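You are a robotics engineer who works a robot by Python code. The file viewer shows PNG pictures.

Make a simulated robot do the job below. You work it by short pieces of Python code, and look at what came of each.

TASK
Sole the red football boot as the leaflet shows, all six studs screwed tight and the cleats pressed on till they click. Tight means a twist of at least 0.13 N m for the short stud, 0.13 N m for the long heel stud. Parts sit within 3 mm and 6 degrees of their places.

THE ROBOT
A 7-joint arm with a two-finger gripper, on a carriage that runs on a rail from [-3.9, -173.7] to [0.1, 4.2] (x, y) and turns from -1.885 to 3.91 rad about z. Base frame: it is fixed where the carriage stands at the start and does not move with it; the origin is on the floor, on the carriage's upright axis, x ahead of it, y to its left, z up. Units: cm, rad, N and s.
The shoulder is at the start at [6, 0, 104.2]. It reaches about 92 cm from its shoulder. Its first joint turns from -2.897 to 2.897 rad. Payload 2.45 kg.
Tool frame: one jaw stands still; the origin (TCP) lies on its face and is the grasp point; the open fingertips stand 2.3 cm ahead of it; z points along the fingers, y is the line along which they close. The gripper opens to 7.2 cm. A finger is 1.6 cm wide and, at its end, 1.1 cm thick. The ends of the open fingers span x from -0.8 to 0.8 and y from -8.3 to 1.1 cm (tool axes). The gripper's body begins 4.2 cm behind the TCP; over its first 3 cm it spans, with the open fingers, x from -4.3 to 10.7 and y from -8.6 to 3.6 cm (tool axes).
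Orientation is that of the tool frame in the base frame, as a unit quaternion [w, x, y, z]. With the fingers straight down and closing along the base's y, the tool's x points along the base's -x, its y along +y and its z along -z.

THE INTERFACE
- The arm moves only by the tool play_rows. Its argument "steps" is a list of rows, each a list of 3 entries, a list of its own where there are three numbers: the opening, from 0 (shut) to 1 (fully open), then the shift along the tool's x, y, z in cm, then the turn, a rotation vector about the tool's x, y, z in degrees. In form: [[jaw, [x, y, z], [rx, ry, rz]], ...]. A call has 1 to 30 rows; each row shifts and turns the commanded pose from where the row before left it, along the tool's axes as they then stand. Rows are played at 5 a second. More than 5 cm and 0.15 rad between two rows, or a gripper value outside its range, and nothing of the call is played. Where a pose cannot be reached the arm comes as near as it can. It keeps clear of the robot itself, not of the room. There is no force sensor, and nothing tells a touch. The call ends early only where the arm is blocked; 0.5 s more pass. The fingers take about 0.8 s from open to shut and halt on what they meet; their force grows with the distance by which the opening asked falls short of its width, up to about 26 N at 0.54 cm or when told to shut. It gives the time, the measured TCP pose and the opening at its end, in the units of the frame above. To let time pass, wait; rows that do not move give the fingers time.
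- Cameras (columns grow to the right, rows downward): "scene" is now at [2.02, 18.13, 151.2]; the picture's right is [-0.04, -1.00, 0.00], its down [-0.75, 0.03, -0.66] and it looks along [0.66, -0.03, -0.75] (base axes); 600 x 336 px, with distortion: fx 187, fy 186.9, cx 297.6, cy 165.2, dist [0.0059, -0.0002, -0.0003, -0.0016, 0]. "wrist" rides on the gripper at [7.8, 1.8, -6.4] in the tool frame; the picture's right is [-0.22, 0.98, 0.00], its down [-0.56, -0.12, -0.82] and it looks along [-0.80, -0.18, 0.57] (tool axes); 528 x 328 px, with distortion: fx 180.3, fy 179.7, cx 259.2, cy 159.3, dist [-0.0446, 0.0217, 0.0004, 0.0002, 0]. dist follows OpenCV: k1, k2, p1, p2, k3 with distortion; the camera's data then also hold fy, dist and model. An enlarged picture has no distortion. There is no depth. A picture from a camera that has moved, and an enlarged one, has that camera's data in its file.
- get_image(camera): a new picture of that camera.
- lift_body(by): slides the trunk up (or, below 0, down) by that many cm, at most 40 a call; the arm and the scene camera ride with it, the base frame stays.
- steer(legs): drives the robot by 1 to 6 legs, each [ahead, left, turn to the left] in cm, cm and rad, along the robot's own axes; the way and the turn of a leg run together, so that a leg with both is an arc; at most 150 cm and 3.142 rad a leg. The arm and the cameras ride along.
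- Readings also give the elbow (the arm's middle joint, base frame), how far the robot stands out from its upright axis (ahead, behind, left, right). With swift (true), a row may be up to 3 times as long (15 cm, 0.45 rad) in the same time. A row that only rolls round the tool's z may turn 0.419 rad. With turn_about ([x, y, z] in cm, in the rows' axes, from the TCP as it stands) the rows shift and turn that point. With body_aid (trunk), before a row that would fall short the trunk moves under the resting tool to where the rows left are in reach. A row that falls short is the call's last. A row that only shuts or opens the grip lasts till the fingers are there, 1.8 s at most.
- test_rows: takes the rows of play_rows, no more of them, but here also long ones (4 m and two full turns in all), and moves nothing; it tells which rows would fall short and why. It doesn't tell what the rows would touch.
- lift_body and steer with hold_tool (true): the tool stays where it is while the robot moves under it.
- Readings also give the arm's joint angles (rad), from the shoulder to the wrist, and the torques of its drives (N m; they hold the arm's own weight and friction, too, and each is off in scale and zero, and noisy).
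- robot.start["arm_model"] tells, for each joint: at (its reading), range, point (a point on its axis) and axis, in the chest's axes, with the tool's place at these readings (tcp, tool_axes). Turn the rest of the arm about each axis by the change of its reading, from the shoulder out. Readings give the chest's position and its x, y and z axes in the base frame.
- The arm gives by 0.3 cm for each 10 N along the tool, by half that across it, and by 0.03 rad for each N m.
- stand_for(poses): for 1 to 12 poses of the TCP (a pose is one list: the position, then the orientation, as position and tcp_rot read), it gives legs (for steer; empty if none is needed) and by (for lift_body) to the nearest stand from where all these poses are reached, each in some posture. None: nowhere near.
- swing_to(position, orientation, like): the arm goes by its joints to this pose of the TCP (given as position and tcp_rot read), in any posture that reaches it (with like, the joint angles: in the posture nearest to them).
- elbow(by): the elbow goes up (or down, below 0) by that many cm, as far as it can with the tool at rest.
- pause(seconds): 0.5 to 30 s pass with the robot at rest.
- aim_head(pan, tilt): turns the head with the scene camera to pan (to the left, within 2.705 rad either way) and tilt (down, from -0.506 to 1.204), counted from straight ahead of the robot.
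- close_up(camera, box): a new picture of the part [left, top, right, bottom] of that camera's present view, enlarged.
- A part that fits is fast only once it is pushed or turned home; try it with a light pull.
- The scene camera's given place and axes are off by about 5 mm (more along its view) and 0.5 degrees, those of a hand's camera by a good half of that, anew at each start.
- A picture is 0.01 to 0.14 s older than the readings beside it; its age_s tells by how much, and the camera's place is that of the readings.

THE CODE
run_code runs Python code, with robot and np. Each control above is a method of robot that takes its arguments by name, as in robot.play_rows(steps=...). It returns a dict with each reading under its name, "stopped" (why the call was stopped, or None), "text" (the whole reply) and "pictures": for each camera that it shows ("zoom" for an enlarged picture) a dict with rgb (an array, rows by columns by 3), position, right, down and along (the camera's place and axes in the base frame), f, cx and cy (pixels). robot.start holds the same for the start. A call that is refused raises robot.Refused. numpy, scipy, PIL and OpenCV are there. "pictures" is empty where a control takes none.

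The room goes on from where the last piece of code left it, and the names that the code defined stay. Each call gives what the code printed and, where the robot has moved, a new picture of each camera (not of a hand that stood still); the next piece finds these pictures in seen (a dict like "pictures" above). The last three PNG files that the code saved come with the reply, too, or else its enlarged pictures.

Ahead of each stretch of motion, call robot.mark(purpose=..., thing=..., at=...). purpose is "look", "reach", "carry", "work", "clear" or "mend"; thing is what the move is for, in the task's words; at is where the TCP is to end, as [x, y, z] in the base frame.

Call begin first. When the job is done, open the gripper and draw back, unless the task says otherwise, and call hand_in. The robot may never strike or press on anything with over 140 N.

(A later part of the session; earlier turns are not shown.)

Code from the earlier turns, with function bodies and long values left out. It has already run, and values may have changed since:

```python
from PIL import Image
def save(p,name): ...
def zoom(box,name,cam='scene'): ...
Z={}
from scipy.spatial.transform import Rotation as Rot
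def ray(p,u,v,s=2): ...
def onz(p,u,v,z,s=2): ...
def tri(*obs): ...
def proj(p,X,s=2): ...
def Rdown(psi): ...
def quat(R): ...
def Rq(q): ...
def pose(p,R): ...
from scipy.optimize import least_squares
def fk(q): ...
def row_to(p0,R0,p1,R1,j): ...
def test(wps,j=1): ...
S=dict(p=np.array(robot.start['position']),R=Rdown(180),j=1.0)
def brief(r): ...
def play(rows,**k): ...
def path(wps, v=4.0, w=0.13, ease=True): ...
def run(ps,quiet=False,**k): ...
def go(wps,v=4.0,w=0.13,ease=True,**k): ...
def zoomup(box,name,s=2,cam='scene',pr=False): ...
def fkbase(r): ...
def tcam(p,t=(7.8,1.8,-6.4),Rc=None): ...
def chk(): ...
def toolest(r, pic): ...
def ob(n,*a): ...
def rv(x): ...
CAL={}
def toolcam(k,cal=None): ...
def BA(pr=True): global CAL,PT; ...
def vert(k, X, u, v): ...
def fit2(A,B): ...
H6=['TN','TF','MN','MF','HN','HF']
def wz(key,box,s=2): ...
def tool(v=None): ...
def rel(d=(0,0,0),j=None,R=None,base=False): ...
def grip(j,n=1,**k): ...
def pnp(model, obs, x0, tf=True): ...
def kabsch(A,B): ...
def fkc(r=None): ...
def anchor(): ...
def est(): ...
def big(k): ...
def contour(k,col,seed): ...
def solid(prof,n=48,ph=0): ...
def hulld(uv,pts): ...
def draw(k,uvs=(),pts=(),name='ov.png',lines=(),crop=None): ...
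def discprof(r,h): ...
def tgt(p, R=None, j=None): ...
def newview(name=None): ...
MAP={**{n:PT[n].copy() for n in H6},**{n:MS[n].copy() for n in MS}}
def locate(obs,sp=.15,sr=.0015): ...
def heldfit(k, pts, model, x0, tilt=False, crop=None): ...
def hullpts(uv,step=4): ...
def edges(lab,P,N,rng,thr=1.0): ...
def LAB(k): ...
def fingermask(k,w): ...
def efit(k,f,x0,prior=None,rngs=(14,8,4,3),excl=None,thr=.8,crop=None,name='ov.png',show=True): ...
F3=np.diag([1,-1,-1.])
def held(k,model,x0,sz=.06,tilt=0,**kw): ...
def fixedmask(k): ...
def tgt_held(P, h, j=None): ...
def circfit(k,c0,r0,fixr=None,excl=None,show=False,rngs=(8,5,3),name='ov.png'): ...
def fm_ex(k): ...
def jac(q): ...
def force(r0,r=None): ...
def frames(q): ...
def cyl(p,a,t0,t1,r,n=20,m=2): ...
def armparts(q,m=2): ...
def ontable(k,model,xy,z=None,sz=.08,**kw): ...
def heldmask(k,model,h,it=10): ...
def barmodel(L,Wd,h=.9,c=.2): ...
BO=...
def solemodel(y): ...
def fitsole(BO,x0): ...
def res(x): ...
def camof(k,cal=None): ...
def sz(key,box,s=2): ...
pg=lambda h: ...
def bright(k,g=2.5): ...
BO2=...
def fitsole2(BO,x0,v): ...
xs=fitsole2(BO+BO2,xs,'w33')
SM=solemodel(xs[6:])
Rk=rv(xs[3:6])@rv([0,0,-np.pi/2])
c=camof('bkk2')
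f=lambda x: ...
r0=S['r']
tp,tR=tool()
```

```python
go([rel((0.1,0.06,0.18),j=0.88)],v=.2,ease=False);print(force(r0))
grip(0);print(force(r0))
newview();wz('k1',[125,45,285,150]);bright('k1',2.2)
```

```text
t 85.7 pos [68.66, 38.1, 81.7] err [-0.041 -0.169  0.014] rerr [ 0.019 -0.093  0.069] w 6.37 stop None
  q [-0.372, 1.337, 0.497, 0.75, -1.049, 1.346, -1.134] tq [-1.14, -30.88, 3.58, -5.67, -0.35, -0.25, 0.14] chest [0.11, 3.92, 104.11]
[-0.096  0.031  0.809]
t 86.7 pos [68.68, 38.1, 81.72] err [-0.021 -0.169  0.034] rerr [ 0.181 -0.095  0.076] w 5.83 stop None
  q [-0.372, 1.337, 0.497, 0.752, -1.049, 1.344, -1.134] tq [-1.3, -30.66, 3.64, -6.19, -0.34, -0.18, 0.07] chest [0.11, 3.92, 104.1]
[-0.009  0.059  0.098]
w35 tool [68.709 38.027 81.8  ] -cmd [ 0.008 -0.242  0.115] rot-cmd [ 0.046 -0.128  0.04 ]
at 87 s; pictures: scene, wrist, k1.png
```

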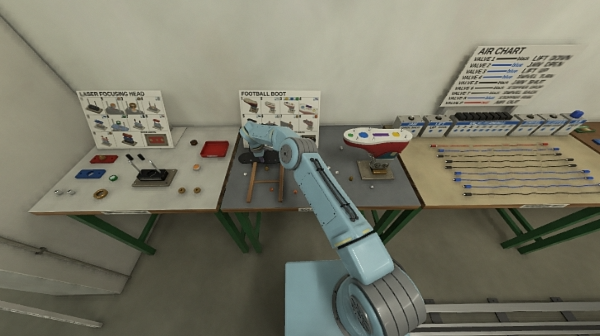

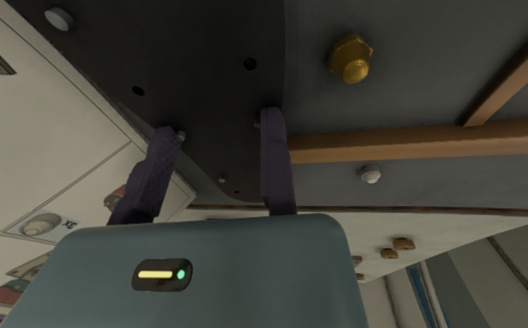

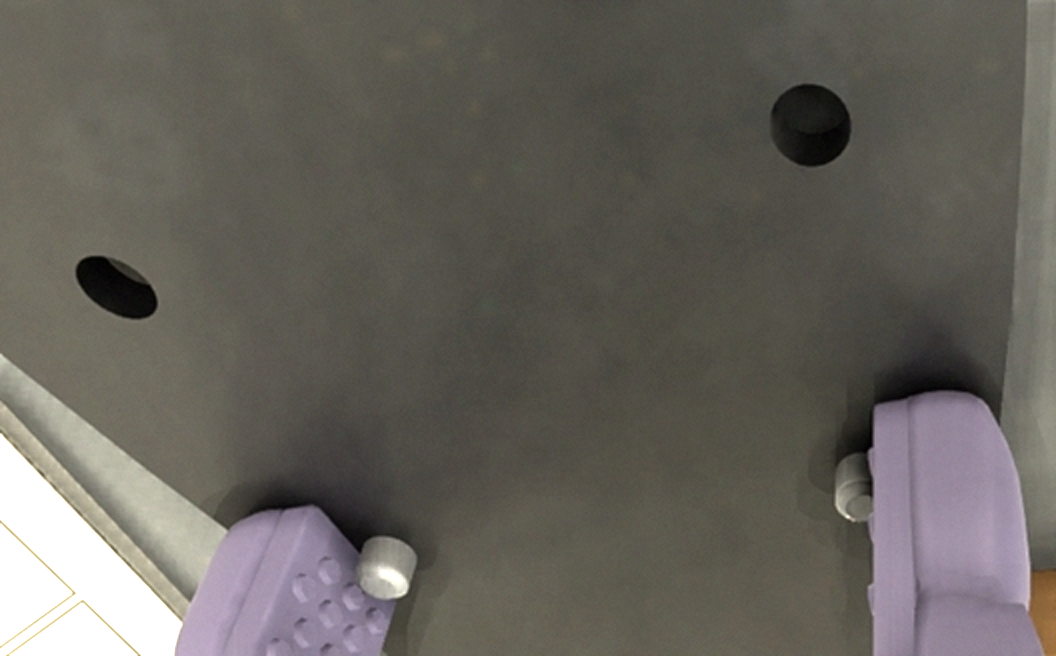

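```python
print(pnp(SM,[('MF','k1',811,125),('MN','k1',117,287),('wF','k1',861,505),('wN','k1',383,584)],(np.array([3.5,-2.9,2.35]),F3.copy())))
robot.mark(purpose='carry',thing='black outsole',at=[63.9,-14.2,104.4])
go([rel((0,0,-0.6))],v=.3,ease=False,quiet=True);go([rel((0,0,-2.4))],v=.8,ease=False);print(force(r0))
newview();wz('k1',[125,45,285,150]);bright('k1',2.2);wz('k3',[200,160,270,205]);bright('k3')
```

```text
pnp res [-0.5  0.   0.7  0.6  1.5 -0.  -1.8 -0.8]
(array([ 3.418, -2.916,  2.341]), array([[ 1.   , -0.008,  0.01 ],
       [-0.008, -1.   , -0.01 ],
       [ 0.01 ,  0.01 , -1.   ]]))
t 89.0 pos [68.32, 38.36, 84.96] err [-0.121 -0.162  0.296] rerr [ 0.021  0.062 -0.019] w 5.83 stop None
  q [-0.361, 1.286, 0.536, 0.778, -1.086, 1.395, -1.138] tq [-1.46, -31.84, 3.6, -6.47, -0.32, -0.25, 0.1] chest [0.11, 3.91, 104.07]
[-0.141 -0.2   -1.097]
w36 tool [68.298 38.338 85.06 ] -cmd [-0.144 -0.184  0.396] rot-cmd [ 0.07  -0.022 -0.022]
at 89 s; pictures: scene, wrist, k1.png, k3.png
```

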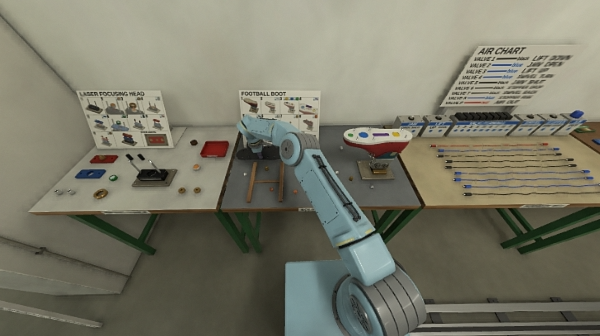

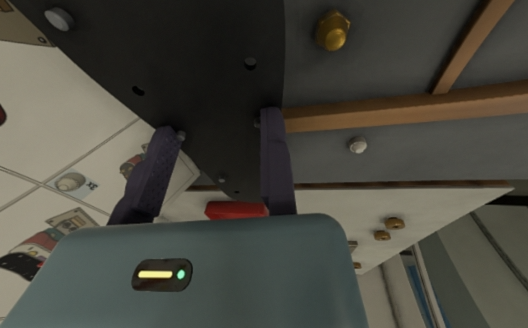

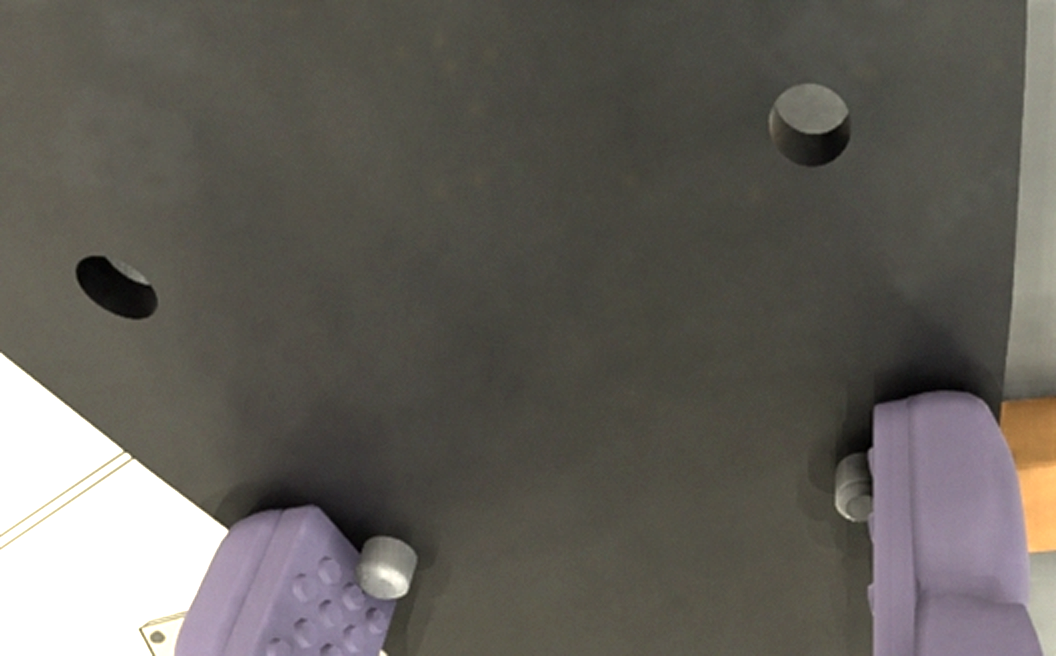

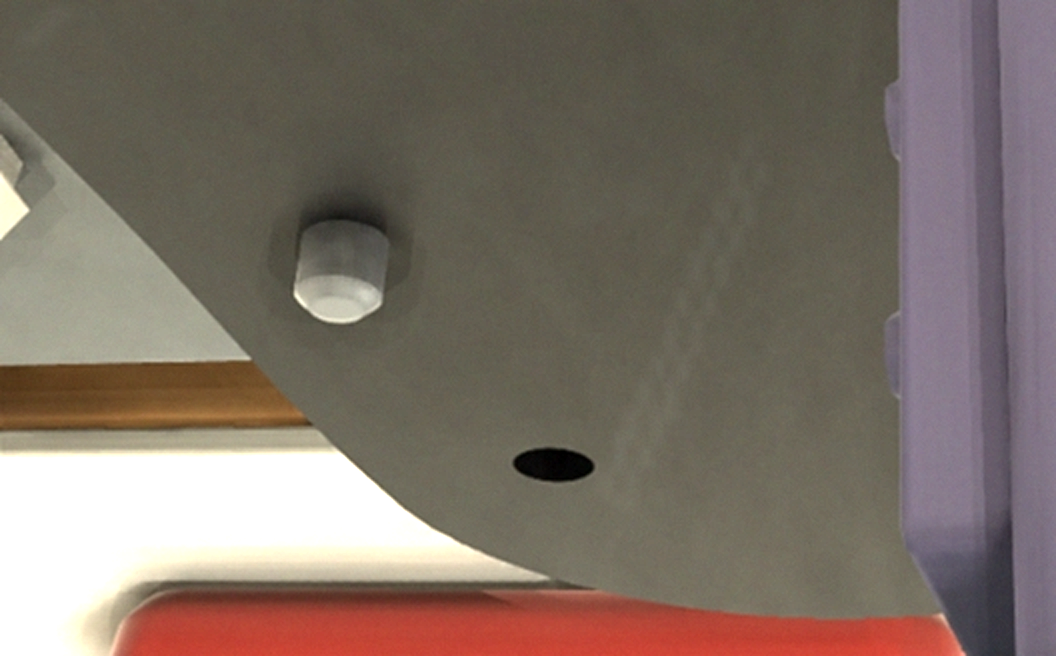

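```python
pk_,Rk_=pnp(SM,[('MF','k1',810,125),('MN','k1',117,287),('wF','k1',861,505),('wN','k1',383,584),('hN','k3',338,307),('HN','k3',554,465)],(np.array([3.5,-2.9,2.35]),F3.copy()));print(pk_,Rk_)
Rbt=rv([0,0,np.radians(88.62)]);Ro=Rbt@Rk_.T;print(np.degrees(Rot.from_matrix(Ro@Rdown(88.62).T).as_rotvec()))
wps=[([63,36.5,93],Rdown(268),0),([57,29,104],Rdown(230),0),([56,17,109],Rdown(160),0),([57,3,109],Rdown(95),0),([59.3,-10.5,108],Ro,0)]
test([(p,R) for p,R,j in wps])
go(wps,v=3,w=.12,quiet=True);go([([59.4,-11.3,107.3],Ro,0)],v=.6,ease=False)
newview();wz('k1',[125,45,285,150]);wz('k2',[270,0,440,210]);sz('t2',[222,140,330,208])
```

```text
pnp res [ 0.5  0.7 -0.3  1.7  1.2 -0.5 -2.2 -0.4  0.1 -4.1  0.3  3.3]
[ 3.415 -2.918  2.337] [[ 1.    -0.007  0.007]
 [-0.007 -1.    -0.006]
 [ 0.007  0.006 -1.   ]]
[ 0.395  0.357 -0.392]
every row is in reach
t 97.4 pos [59.42, -11.3, 107.48] err [0.02 0.   0.18] rerr [ 0.011 -0.281  0.15 ] w 5.83 stop None
  q [0.309, 0.56, 0.038, 1.468, -0.386, 1.318, 0.965] tq [-1.28, -22.8, 1.13, -6.82, -0.06, 0.05, 0.11] chest [0.14, 3.86, 104.17]
w37 tool [ 59.352 -11.449 107.492] -cmd [-0.048 -0.149  0.192] rot-cmd [-0.044 -0.221 -0.048]
at 97 s; pictures: scene, wrist, k1.png, k2.png, t2.png
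```

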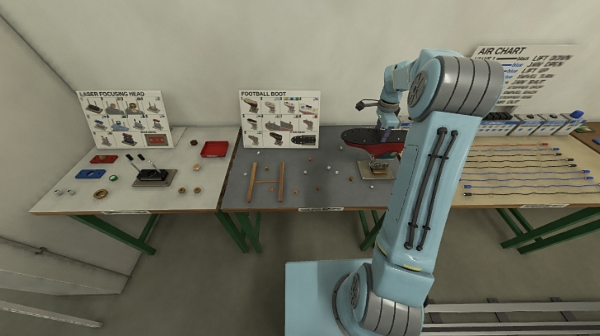

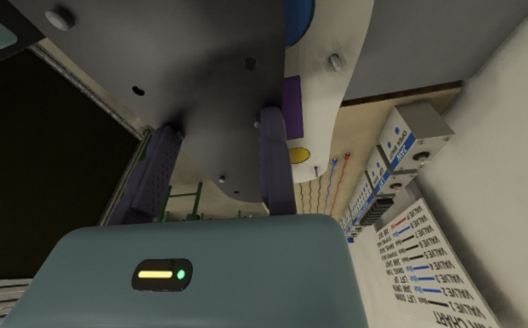

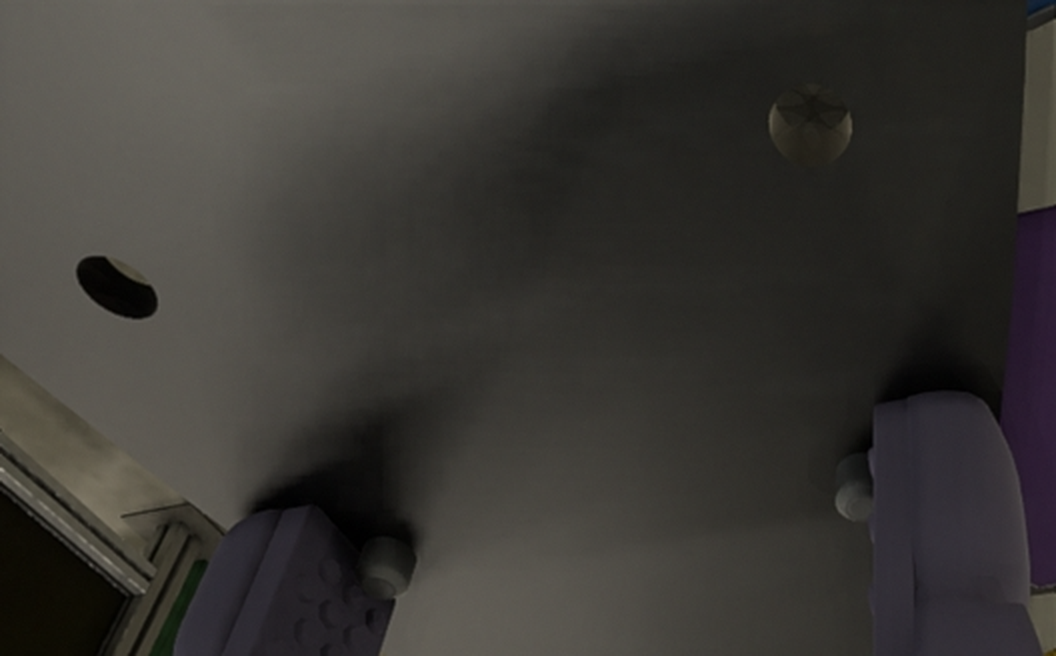

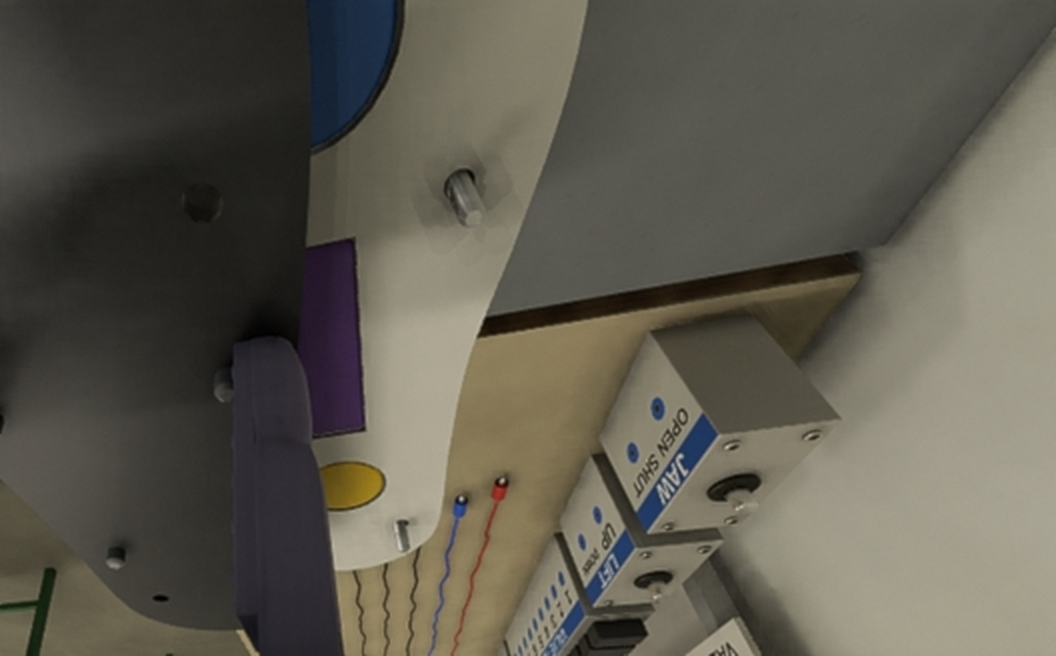

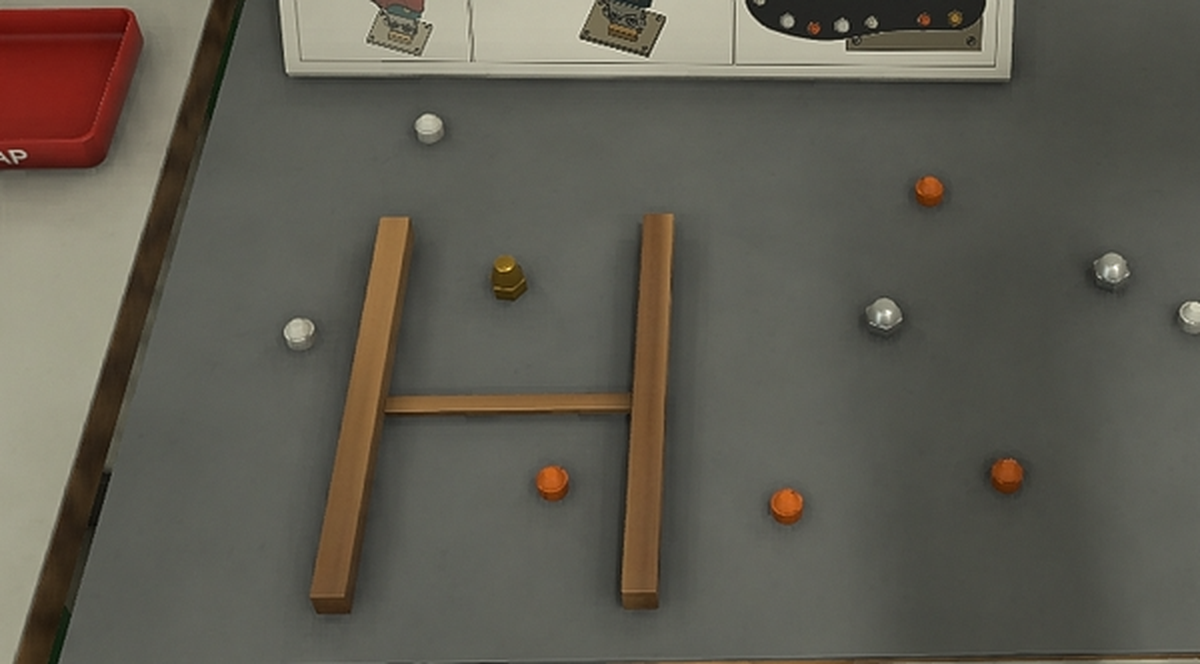

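```python
wz('k2',[305,40,365,80]);wz('k3',[215,150,335,205]);sz('t',[335,120,413,164])
```

```text
at 97 s; pictures: k2.png, k3.png, t.png
```

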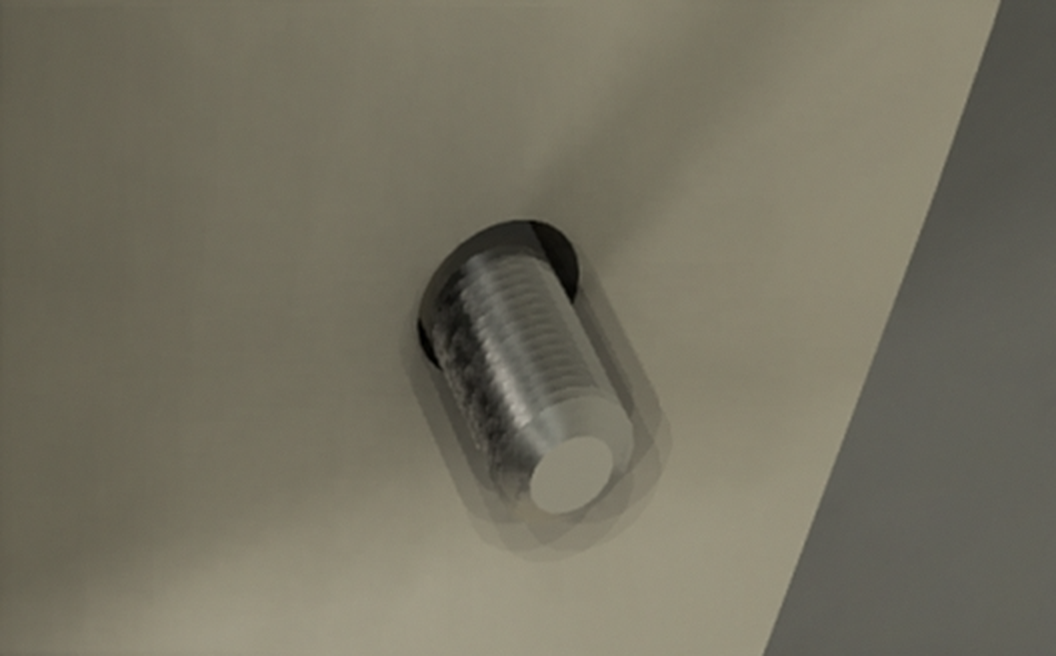

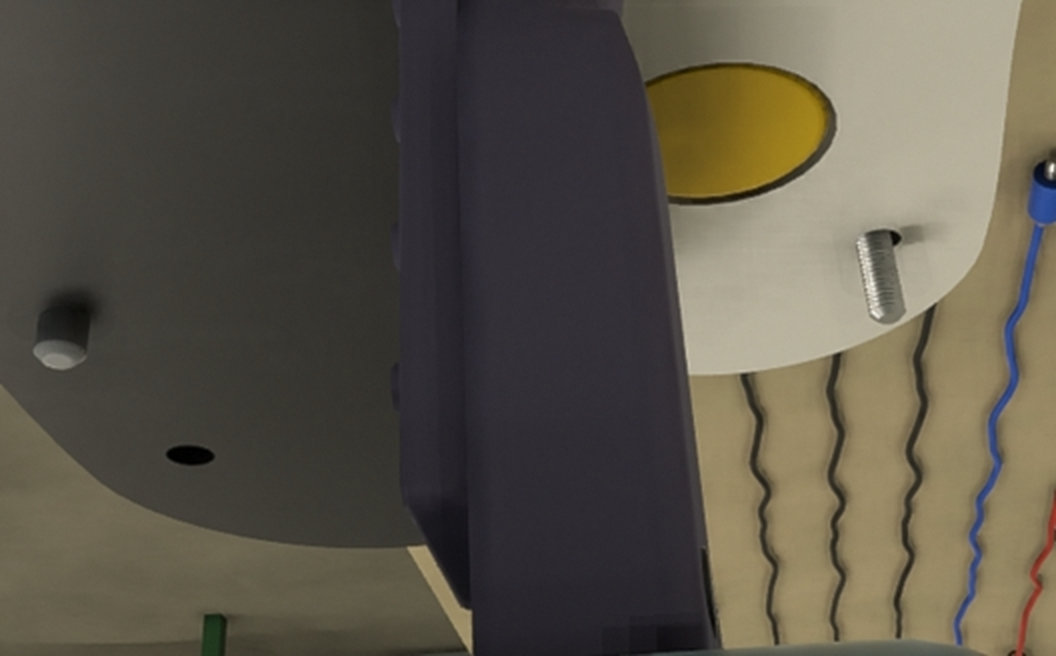

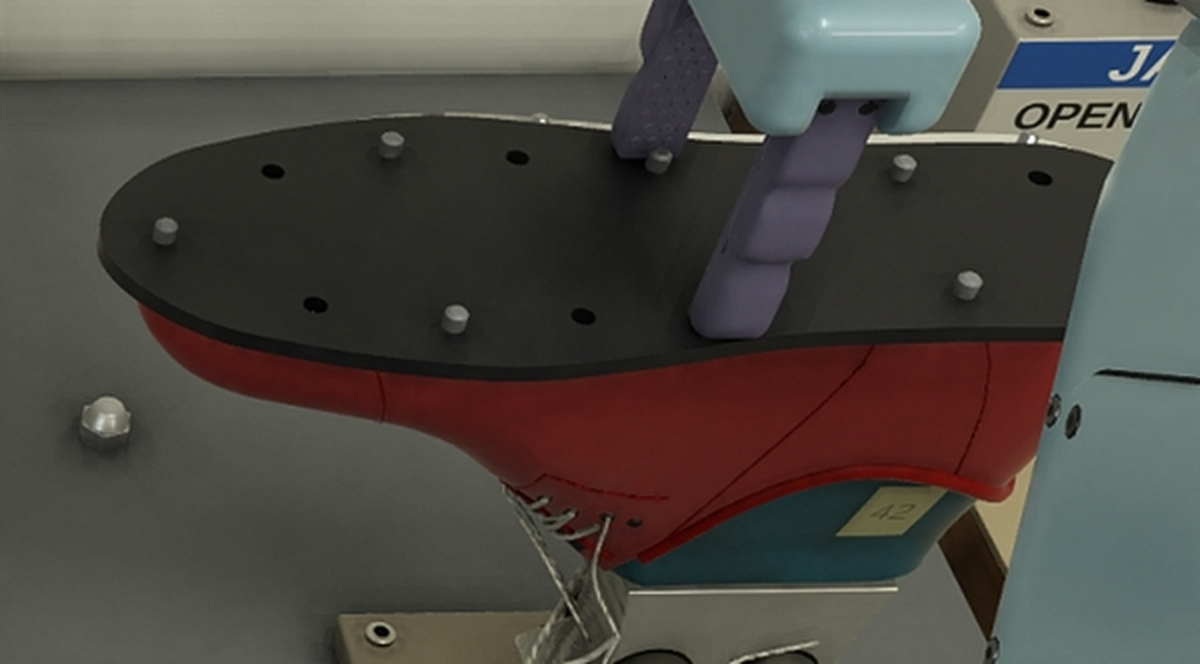

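```python
def jointfit(wobs,pobs,sobs,h0):
    v=S['view']
    def res(x):
        CAL['v'][v]=x[:6];tp,tR=tool(v);hp_,hR=h0[0]+x[6:9],rv(x[9:12])@h0[1]
        r=[(proj(camof(k),MAP[n])-[u,w])/2 for n,k,u,w in wobs]+[(proj(toolcam(k),hR@SM[n]+hp_)-[u,w])/1.5 for n,k,u,w in pobs]+[(proj(camof(k),tR@(hR@SM[n]+hp_)+tp)-[u,w])/1.2 for n,k,u,w in sobs]
        return np.concatenate(r+[x[:6]/[.12,.12,.12,.0015,.0015,.0015],x[6:]/h0[2]])
    s=least_squares(res,np.zeros(12));res(s.x);print('res',s.fun[:-12].round(1),s.x[:3],np.degrees(s.x[3:6]))
    x=s.x;hp_,hR=h0[0]+x[6:9],rv(x[9:12])@h0[1];tp,tR=tool(v);print('held',hp_,np.degrees(Rot.from_matrix(hR@F3).as_rotvec()))
    print('plate',tR@hp_+tp,'rot err',np.degrees(Rot.from_matrix(tR@hR@Rbt.T).as_rotvec()));return hp_,hR
PO=[('MF','k1',811,125),('MN','k1',117,287),('HN','k3',191,455)]
pk_,Rk_=jointfit([('MF','k2',571,475),('HF','k3',888,319)],PO,[('TF','t',273,172),('TN','t',316,305),('MF','t',518,157),('MN','t',583,316),('HF','t',1040,178)],(pk_,Rk_,np.array([.1,.1,.1,.01,.01,.01])))
OB=np.array([61.241,-10.651,0])
def plate_cmd(z):
    tp,tR=tool();Rd=Rbt@Rk_.T;pd=OB+[0,0,z]-Rd@pk_
    return (S['vcmd']+pd-tp,Rd@tR.T@S['vR'],0)
go([plate_cmd(104.6)],v=1.5,quiet=True);go([plate_cmd(103.65)],v=.35,ease=False)
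newview();sz('t',[335,115,413,159]);wz('k1',[125,45,285,150]);r0=S['r']
```

```text
res [-0.2 -1.7 -0.3 -0.3  0.9  1.5  0.   1.2 -0.7  0.3 -1.5 -0.1 -1.1  0.9 -1.5  0.6 -0.2  1.2 -2.6 -0. ] [ 0.049 -0.026 -0.04 ] [0.11  0.13  0.113]
held [ 3.412 -2.906  2.327] [-0.365 -0.253 -0.269]
plate [ 56.587  -7.96  105.166] rot err [ 0.199 -0.092 -0.058]
t 100.0 pos [64.13, -13.89, 105.95] err [0.069 0.09  0.159] rerr [ 0.21  -0.373  0.093] w 5.83 stop None
  q [0.316, 0.703, 0.026, 1.248, -0.415, 1.414, 0.906] tq [-1.52, -25.09, 0.97, -6.9, -0.12, 0.02, 0.11] chest [0.14, 3.87, 104.17]
w38 tool [ 63.987 -13.947 105.994] -cmd [-0.074  0.033  0.203] rot-cmd [ 0.185 -0.319 -0.07 ]
at 100 s; pictures: scene, wrist, t.png, k1.png
```

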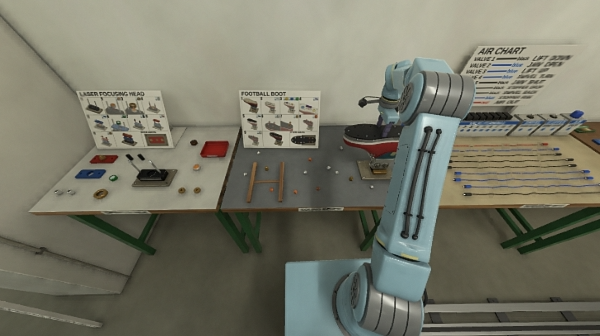

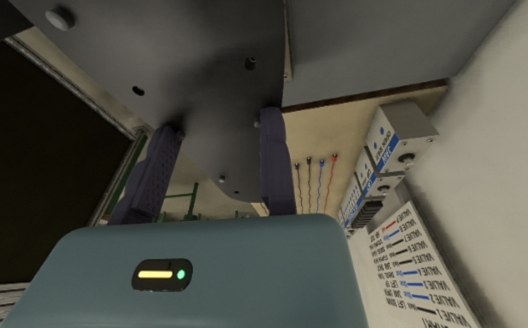

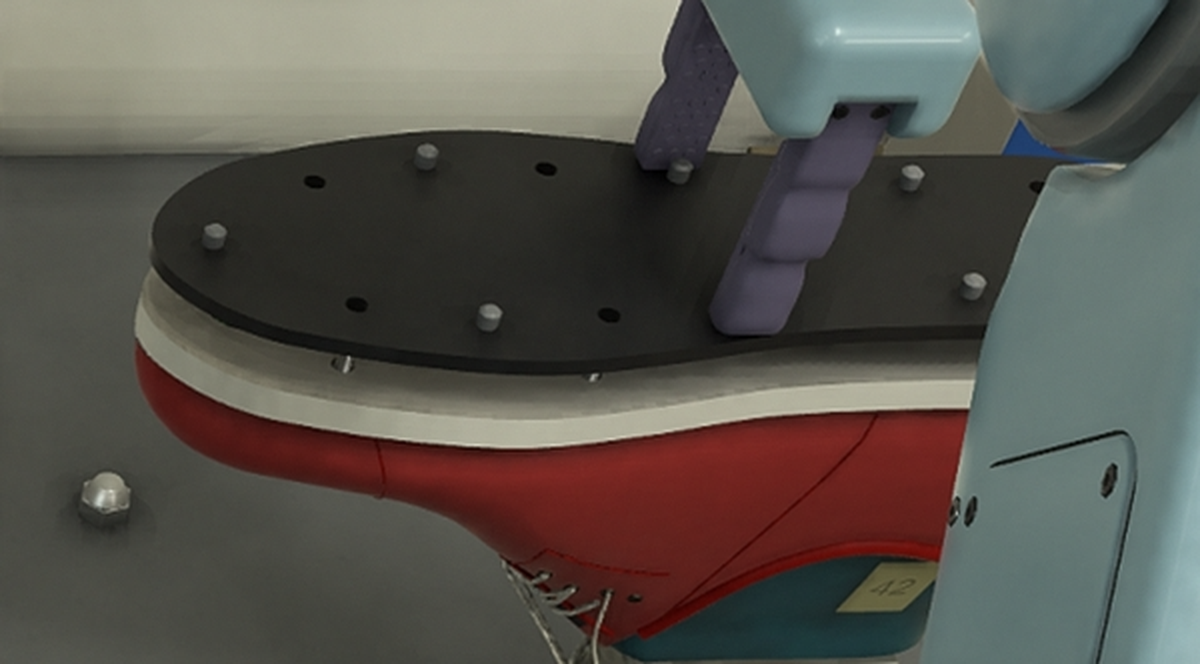

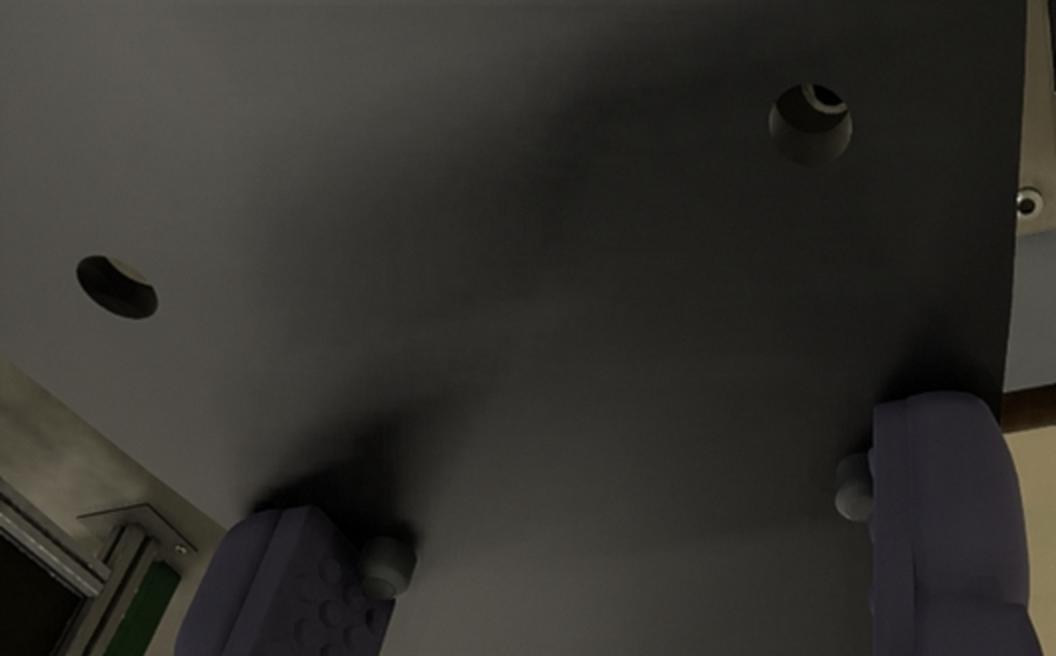

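```python
MAP['sc4']=MAP['sc2']+MAP['sc3']-MAP['sc1']
pk_,Rk_=jointfit([('sc4','k1',1026,205)],PO[:2],[('TF','t',315,182),('TN','t',356,304),('MF','t',546,169),('MN','t',609,315)],(pk_,Rk_,np.array([.01,.01,.01,.001,.001,.001])))
tp,tR=tool()
for n in H6: print(n,tR@(Rk_@SM[n]+pk_)+tp-MAP[n])
print(tR@pk_+tp-OB, 'sc3 check',proj(camof('t'),MAP['TN']-[0,0,1.17]),proj(camof('t'),MAP['MN']-[0,0,1.17]))
```

```text
res [-0.3  0.2  0.6  0.6 -0.3  0.4 -1.  -0.7  0.4  0.9 -0.2 -0.7  0.5  0.5] [-0.026 -0.101  0.031] [-0.004  0.035 -0.033]
held [ 3.419 -2.908  2.333] [-0.357 -0.249 -0.269]
plate [ 61.157 -10.523 103.723] rot err [ 0.119 -0.186 -0.169]
TN [-0.071  0.132  0.935]
TF [-0.055  0.112  0.955]
MN [-0.087  0.127  0.926]
MF [-0.085  0.122  0.958]
HN [-0.127  0.139  0.891]
HF [-0.122  0.132  0.926]
[ -0.084   0.128 103.723] sc3 check [341.818 364.346] [589.134 374.161]
at 100 s; pictures: none, as the robot has not moved
```

```python
a=plate_cmd(103.4);go([a],v=.2,ease=False,quiet=True)
go([rel((0,0,-0.5),base=True)],v=.2,ease=False);print(force(r0))
newview();sz('t',[335,115,413,159]);wz('k1',[125,45,285,150])
```

```text
t 101.8 pos [64.23, -14.22, 105.14] err [ 0.067 -0.125  0.174] rerr [ 0.012 -0.069 -0.074] w 5.83 stop None
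  q [0.314, 0.719, 0.021, 1.239, -0.421, 1.41, 0.904] tq [-0.52, -26.18, 1.07, -7.16, -0.16, -0.05, 0.11] chest [0.14, 3.87, 104.17]
[ 0.119  0.463 -1.211]
w39 tool [ 64.197 -14.25  105.292] -cmd [ 0.034 -0.155  0.326] rot-cmd [-0.109 -0.067 -0.054]
at 102 s; pictures: scene, wrist, t.png, k1.png
```

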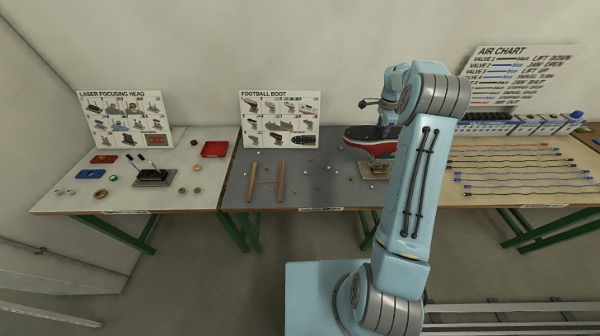

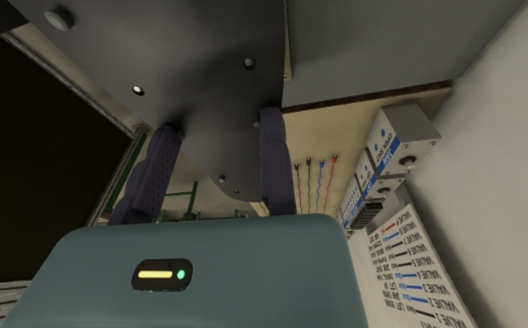

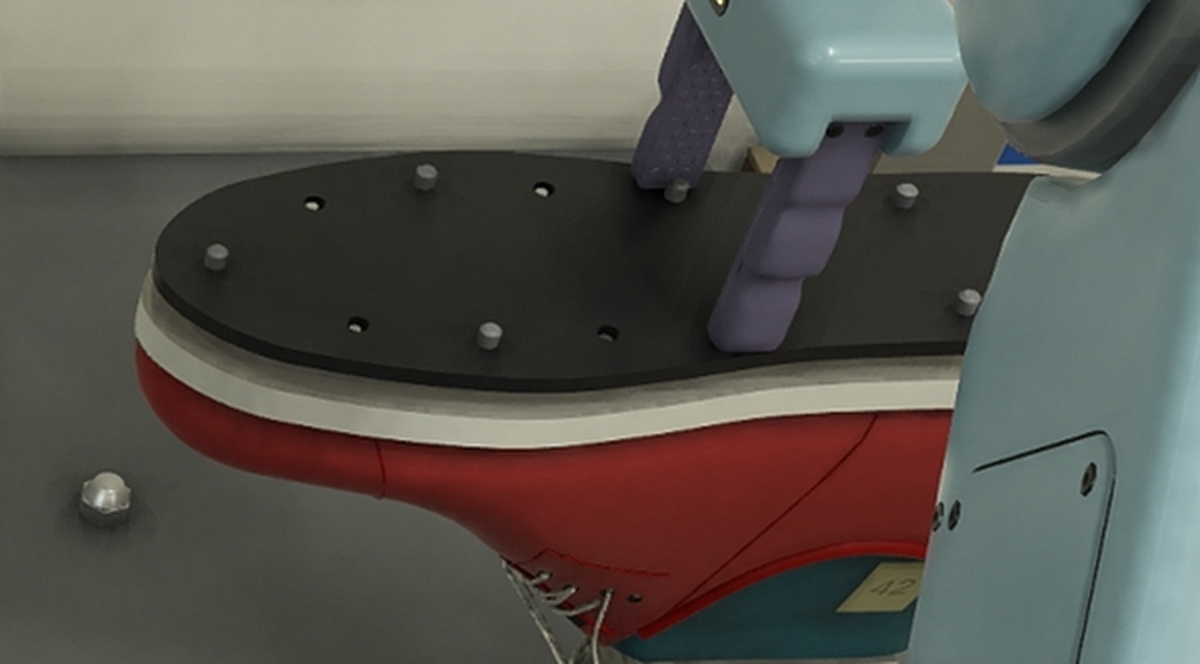

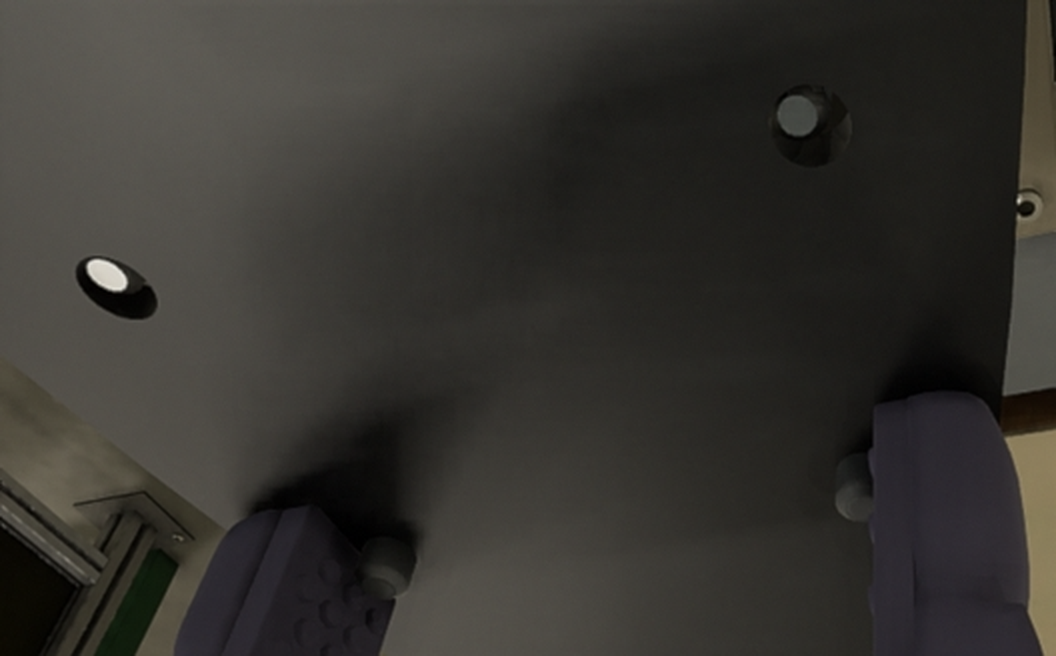

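```python
go([rel((-0.06,0.03,-0.2),base=True),rel((-0.06,0.03,-0.7),base=True)],v=.25,ease=False);F=force(r0);print(F)
if F[2]<4:
    go([rel((0,0,-0.3),base=True)],v=.2,ease=False);print(force(r0))
newview();sz('t',[335,115,413,159]);wz('k1',[125,45,285,150]);wz('k3',[200,160,270,205])
```

```text
t 102.7 pos [64.06, -14.17, 104.66] err [-0.043 -0.105  0.394] rerr [-0.315 -0.226 -0.073] w 5.83 stop None
  q [0.314, 0.719, 0.021, 1.262, -0.41, 1.381, 0.915] tq [-0.75, -24.26, 0.87, -6.69, -0.14, 0.18, 0.12] chest [0.14, 3.87, 104.18]
[0.939 0.103 0.511]
t 103.3 pos [64.07, -14.19, 104.5] err [-0.033 -0.125  0.534] rerr [-0.073 -0.311 -0.074] w 5.83 stop None
  q [0.314, 0.721, 0.021, 1.264, -0.407, 1.375, 0.918] tq [-1.07, -21.75, 1.01, -5.42, -0.12, 0.0, 0.14] chest [0.11, 3.88, 104.18]
[-0.157  0.175  5.17 ]
w40 tool [ 64.05  -14.207 104.464] -cmd [-0.053 -0.142  0.498] rot-cmd [-0.115 -0.235 -0.054]
at 103 s; pictures: scene, wrist, t.png, k1.png, k3.png
```

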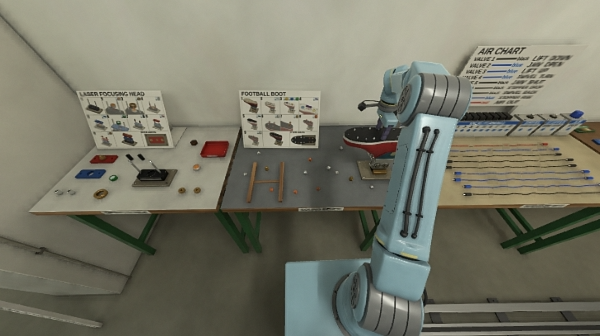

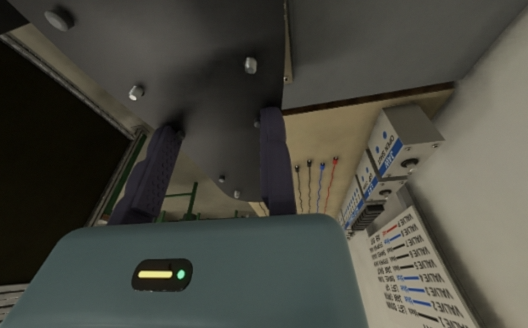

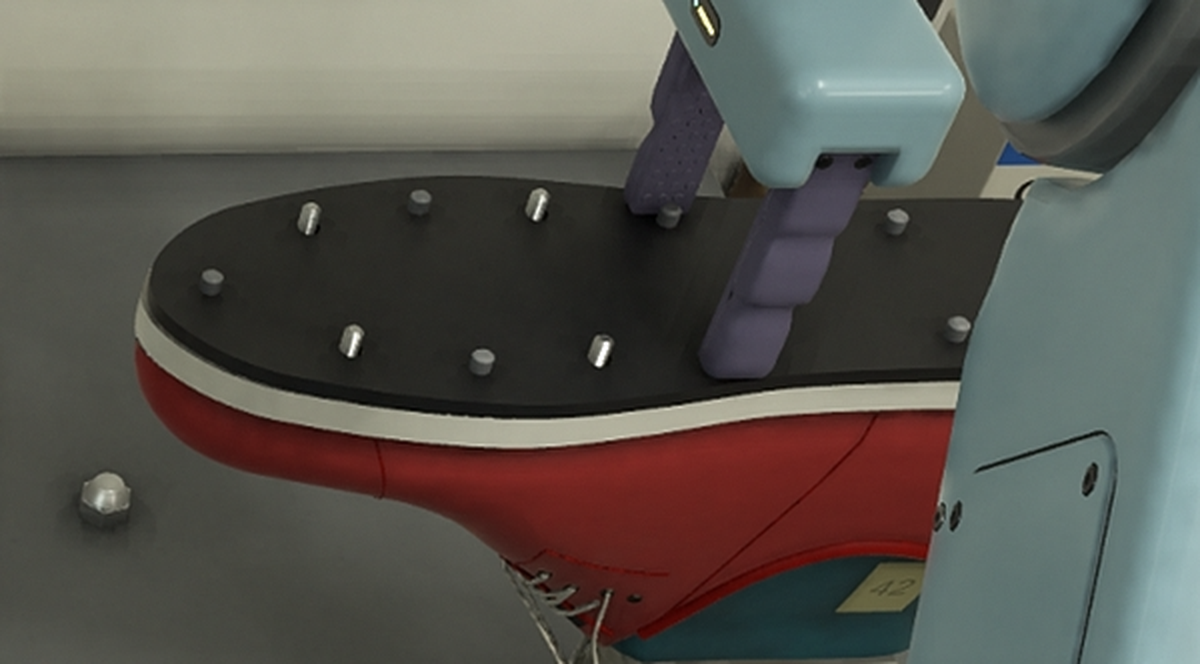

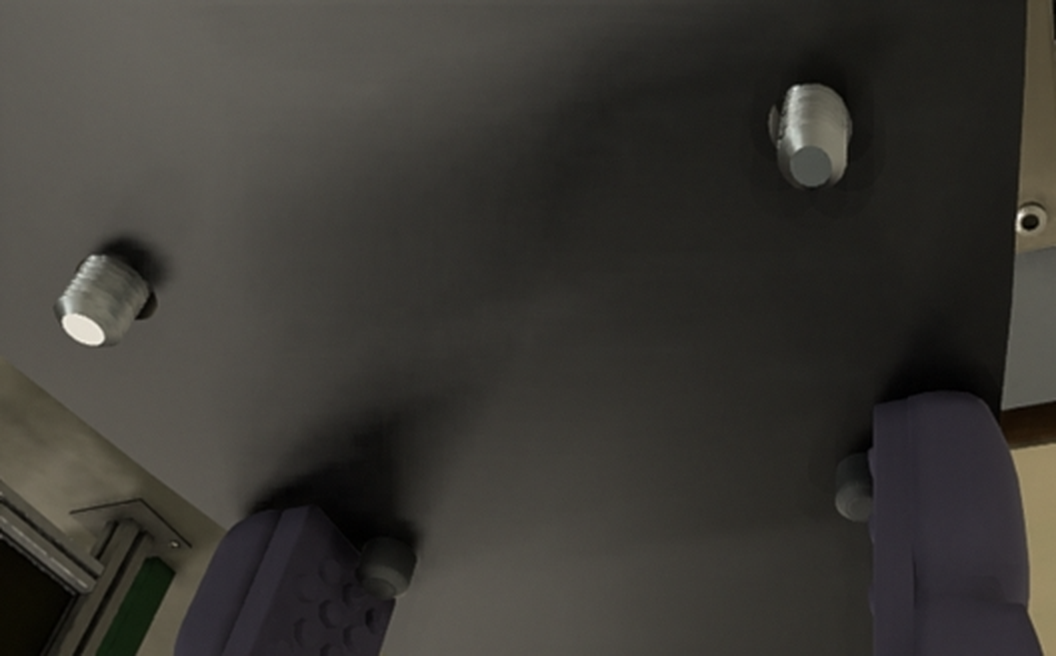

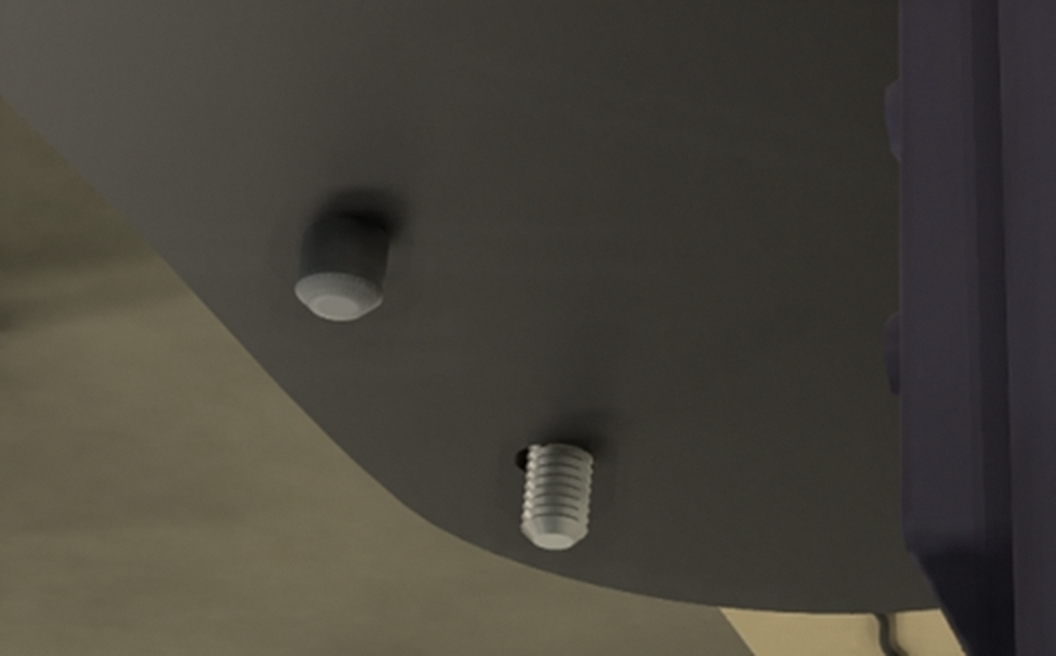

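```python
pk_,Rk_=jointfit([('MF','k1',811,166),('MN','k1',84,329),('HN','k3',555,541),('sc4','k1',1030,220)],[('hN','k3',338,305),('wN','k1',383,584)],[('t','t',212,275),('fF','t',421,196),('fN','t',482,355),('hF','t',898,215),('hN','t',960,322)],(pk_,Rk_,np.array([.02,.02,.02,.003,.003,.003])))
tp,tR=tool()
for n in SM: MAP['o'+n]=tR@(Rk_@SM[n]+pk_)+tp
print({n:MAP['o'+n] for n in SM})
def studmodel(af,hh,r1,r2,H,ph):
    a=ph+np.arange(6)*np.pi/3+np.pi/6;R=af/np.sqrt(3)   # flats face ph + k*60 deg
    hx=np.concatenate([np.stack([R*np.cos(a),R*np.sin(a),np.full(6,z)],1) for z in(0,hh)])
    return np.concatenate([hx,solid([(r2+.04,H-.15),(r2-.04,H-.04),(r2-.16,H)],n=24)])
c=camof('st1');print([onz(c,u,v,78.0) for u,v in [(333,170),(541,127),(252,312)]]);print(vert('st1',onz(c,541,127,78),570,259)-78)
hh=vert('st1',onz(c,541,127,78),570,259);q=[onz(c,u,v,hh) for u,v in [(273,437),(358,303),(570,259),(682,359)]];print(q,np.linalg.norm(q[0]-q[3]),(q[0]+q[3])/2,vert('st1',(q[0]+q[3])/2,495,510)-78)
```

```text
res [ 0.7 -0.8 -0.3  0.  -1.1 -1.4 -0.1  1.5 -0.  -0.3 -0.3  1.1 -0.4  1.1 -0.9 -0.3 -0.3  0.9 -0.3 -0.3 -1.2  0.9] [-0.038 -0.008 -0.041] [ 0.043  0.029 -0.168]
held [ 3.389 -2.888  2.311] [-0.303 -0.228 -0.165]
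plate [ 61.212 -10.738 102.134] rot err [-0.23   0.132 -0.222]
{'TN': array([ 58.776,  -4.137, 102.113]), 'TF': array([ 64.014,  -4.283, 102.101]), 'MN': array([ 58.093, -10.65 , 102.141]), 'MF': array([ 64.331, -10.825, 102.127]), 'HN': array([ 58.716, -23.983, 102.193]), 'HF': array([ 62.964, -24.102, 102.183]), 't': array([ 61.487,  -0.942, 102.532]), 'fN': array([ 57.891,  -7.334, 102.566]), 'fF': array([ 64.72 ,  -7.525, 102.551]), 'wN': array([ 58.418, -14.152, 102.593]), 'wF': array([ 63.813, -14.303, 102.581]), 'hN': array([ 58.626, -20.378, 102.617]), 'hF': array([ 63.256, -20.507, 102.607])}
[array([62.791,  4.836, 78.   ]), array([63.778,  4.875, 78.   ]), array([62.336,  3.928, 78.   ])]
0.8763389837052813
[array([62.335,  3.95 , 78.876]), array([62.788,  4.817, 78.876]), array([63.759,  4.872, 78.876]), array([64.293,  4.038, 78.876])] 1.9600506948775644 [63.314  3.994 78.876] 1.586306907761312
at 103 s; pictures: none, as the robot has not moved
```

```python
def hexp(ph,hh=.88,af=1.7):
    a=ph+np.arange(6)*np.pi/3+np.pi/6;R=af/np.sqrt(3)
    return np.concatenate([np.stack([R*np.cos(a),R*np.sin(a),np.full(6,z)],1) for z in(0,hh)])
CONE_S=solid([(.83,.88),(.54,1.45),(.47,1.55),(.33,1.6)],n=32)
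CONE_L=solid([(.80,.88),(.54,1.95),(.48,2.05),(.36,2.1)],n=32)
def ufit(k,f,x0,prior=None,rngs=(14,8,4,3),excl=None,thr=.6,name='ov.png',show=True,pr=True):
    lab=LAB(k);x=np.array(x0,float);H,Wd=lab.shape[:2]
    ud=lambda x,E:np.min([hulld(uv,E) for uv in f(x)],0)
    for rng in rngs:
        PN=[hullpts(uv,3) for uv in f(x)];P=np.concatenate([a for a,b in PN]);N=np.concatenate([b for a,b in PN])
        ok=(ud(x,P)>-.3)&(P[:,0]>3)&(P[:,0]<Wd-4)&(P[:,1]>3)&(P[:,1]<H-4);P,N=P[ok],N[ok]
        if excl is not None: ok=~excl(P);P,N=P[ok],N[ok]
        E=edges(lab,P,N,rng,thr)
        s=least_squares(lambda x:np.concatenate([ud(x,E)*.5,prior(x) if prior else []]),x,loss='cauchy',f_scale=.8);x=s.x
    d=ud(x,E);sc=(abs(d)<1.2).sum()/len(P)
    if pr: print('ufit',x,'inl',round(sc,2))
    if show:
        uv=np.concatenate(f(x));lo=np.maximum(uv.min(0)-40,0).astype(int);hi=(uv.max(0)+40).astype(int);draw(k,f(x),E,name=name,crop=(lo[0],lo[1],hi[0],hi[1]))
    return x,sc
def studfit(k,xy,cone=CONE_S,ph=None,z=78.0,sz_=.03,rngs=(14,8,4,3),name='ov.png',excl=None):
    c=camof(k);f=lambda x:[proj(c,m+x[:3]) for m in(hexp(x[3]),cone)];pr=lambda x:[(x[2]-z)/sz_]
    if excl is None and Z[k]['cam']=='wrist': excl=fm_ex(k)
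    best=max((ufit(k,f,[*xy,z,np.radians(p)],pr,rngs,excl,show=False,pr=False) for p in ((0,15,30,45) if ph is None else (ph,))),key=lambda a:a[1])
    x,sc=ufit(k,f,best[0],pr,(3,),excl,name=name,pr=False);print('stud',x[:3],'flats',np.degrees(x[3])%60,'inl',round(sc,2));return x
for k in 'abcdef': Z[k]['cam']='scene'
sa=studfit('st1',[63.31,3.99],ph=32.6,rngs=(25,12,6,3),name='o1.png')
sb=studfit('y2',onz(camof('y2'),515,143,78.8)[:2],name='o2.png')
sc_=studfit('b28',onz(camof('b28'),843,522,78.8)[:2],name='o3.png')
sd=studfit('y2',onz(camof('y2'),882,442,78.8)[:2],name='o4.png')
g1=studfit('c28',[55.84,-5.87],CONE_L,name='o5.png');g2=studfit('bkA',[64.08,35.65],CONE_L,rngs=(25,12,6,3),name='o6.png')
def sheet(names,out='sheet.png',h=260):
    ims=[Image.open(n) for n in names];ims=[i.resize((int(i.width*h/i.height),h)) for i in ims];o=Image.new('RGB',(sum(i.width for i in ims),h));x=0
    for i in ims:o.paste(i,(x,0));x+=i.width
    import os
    for n in names: os.remove(n)
    o.save(out)
sheet(['o%d.png'%i for i in range(1,7)])
```

```text
stud [63.297  4.061 78.047] flats 32.40460556575996 inl 0.74
stud [60.84  15.984 78.012] flats 36.12617261779404 inl 0.84
stud [ 50.795 -14.603  78.084] flats 5.26945899010759 inl 0.88
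stud [77.644 -5.502 78.007] flats 14.764664536142021 inl 0.9
stud [55.982 -5.727 77.995] flats 53.4411799351003 inl 0.99
stud [64.087 35.626 77.941] flats 49.77042149705791 inl 0.96
at 103 s; pictures: sheet.png
```

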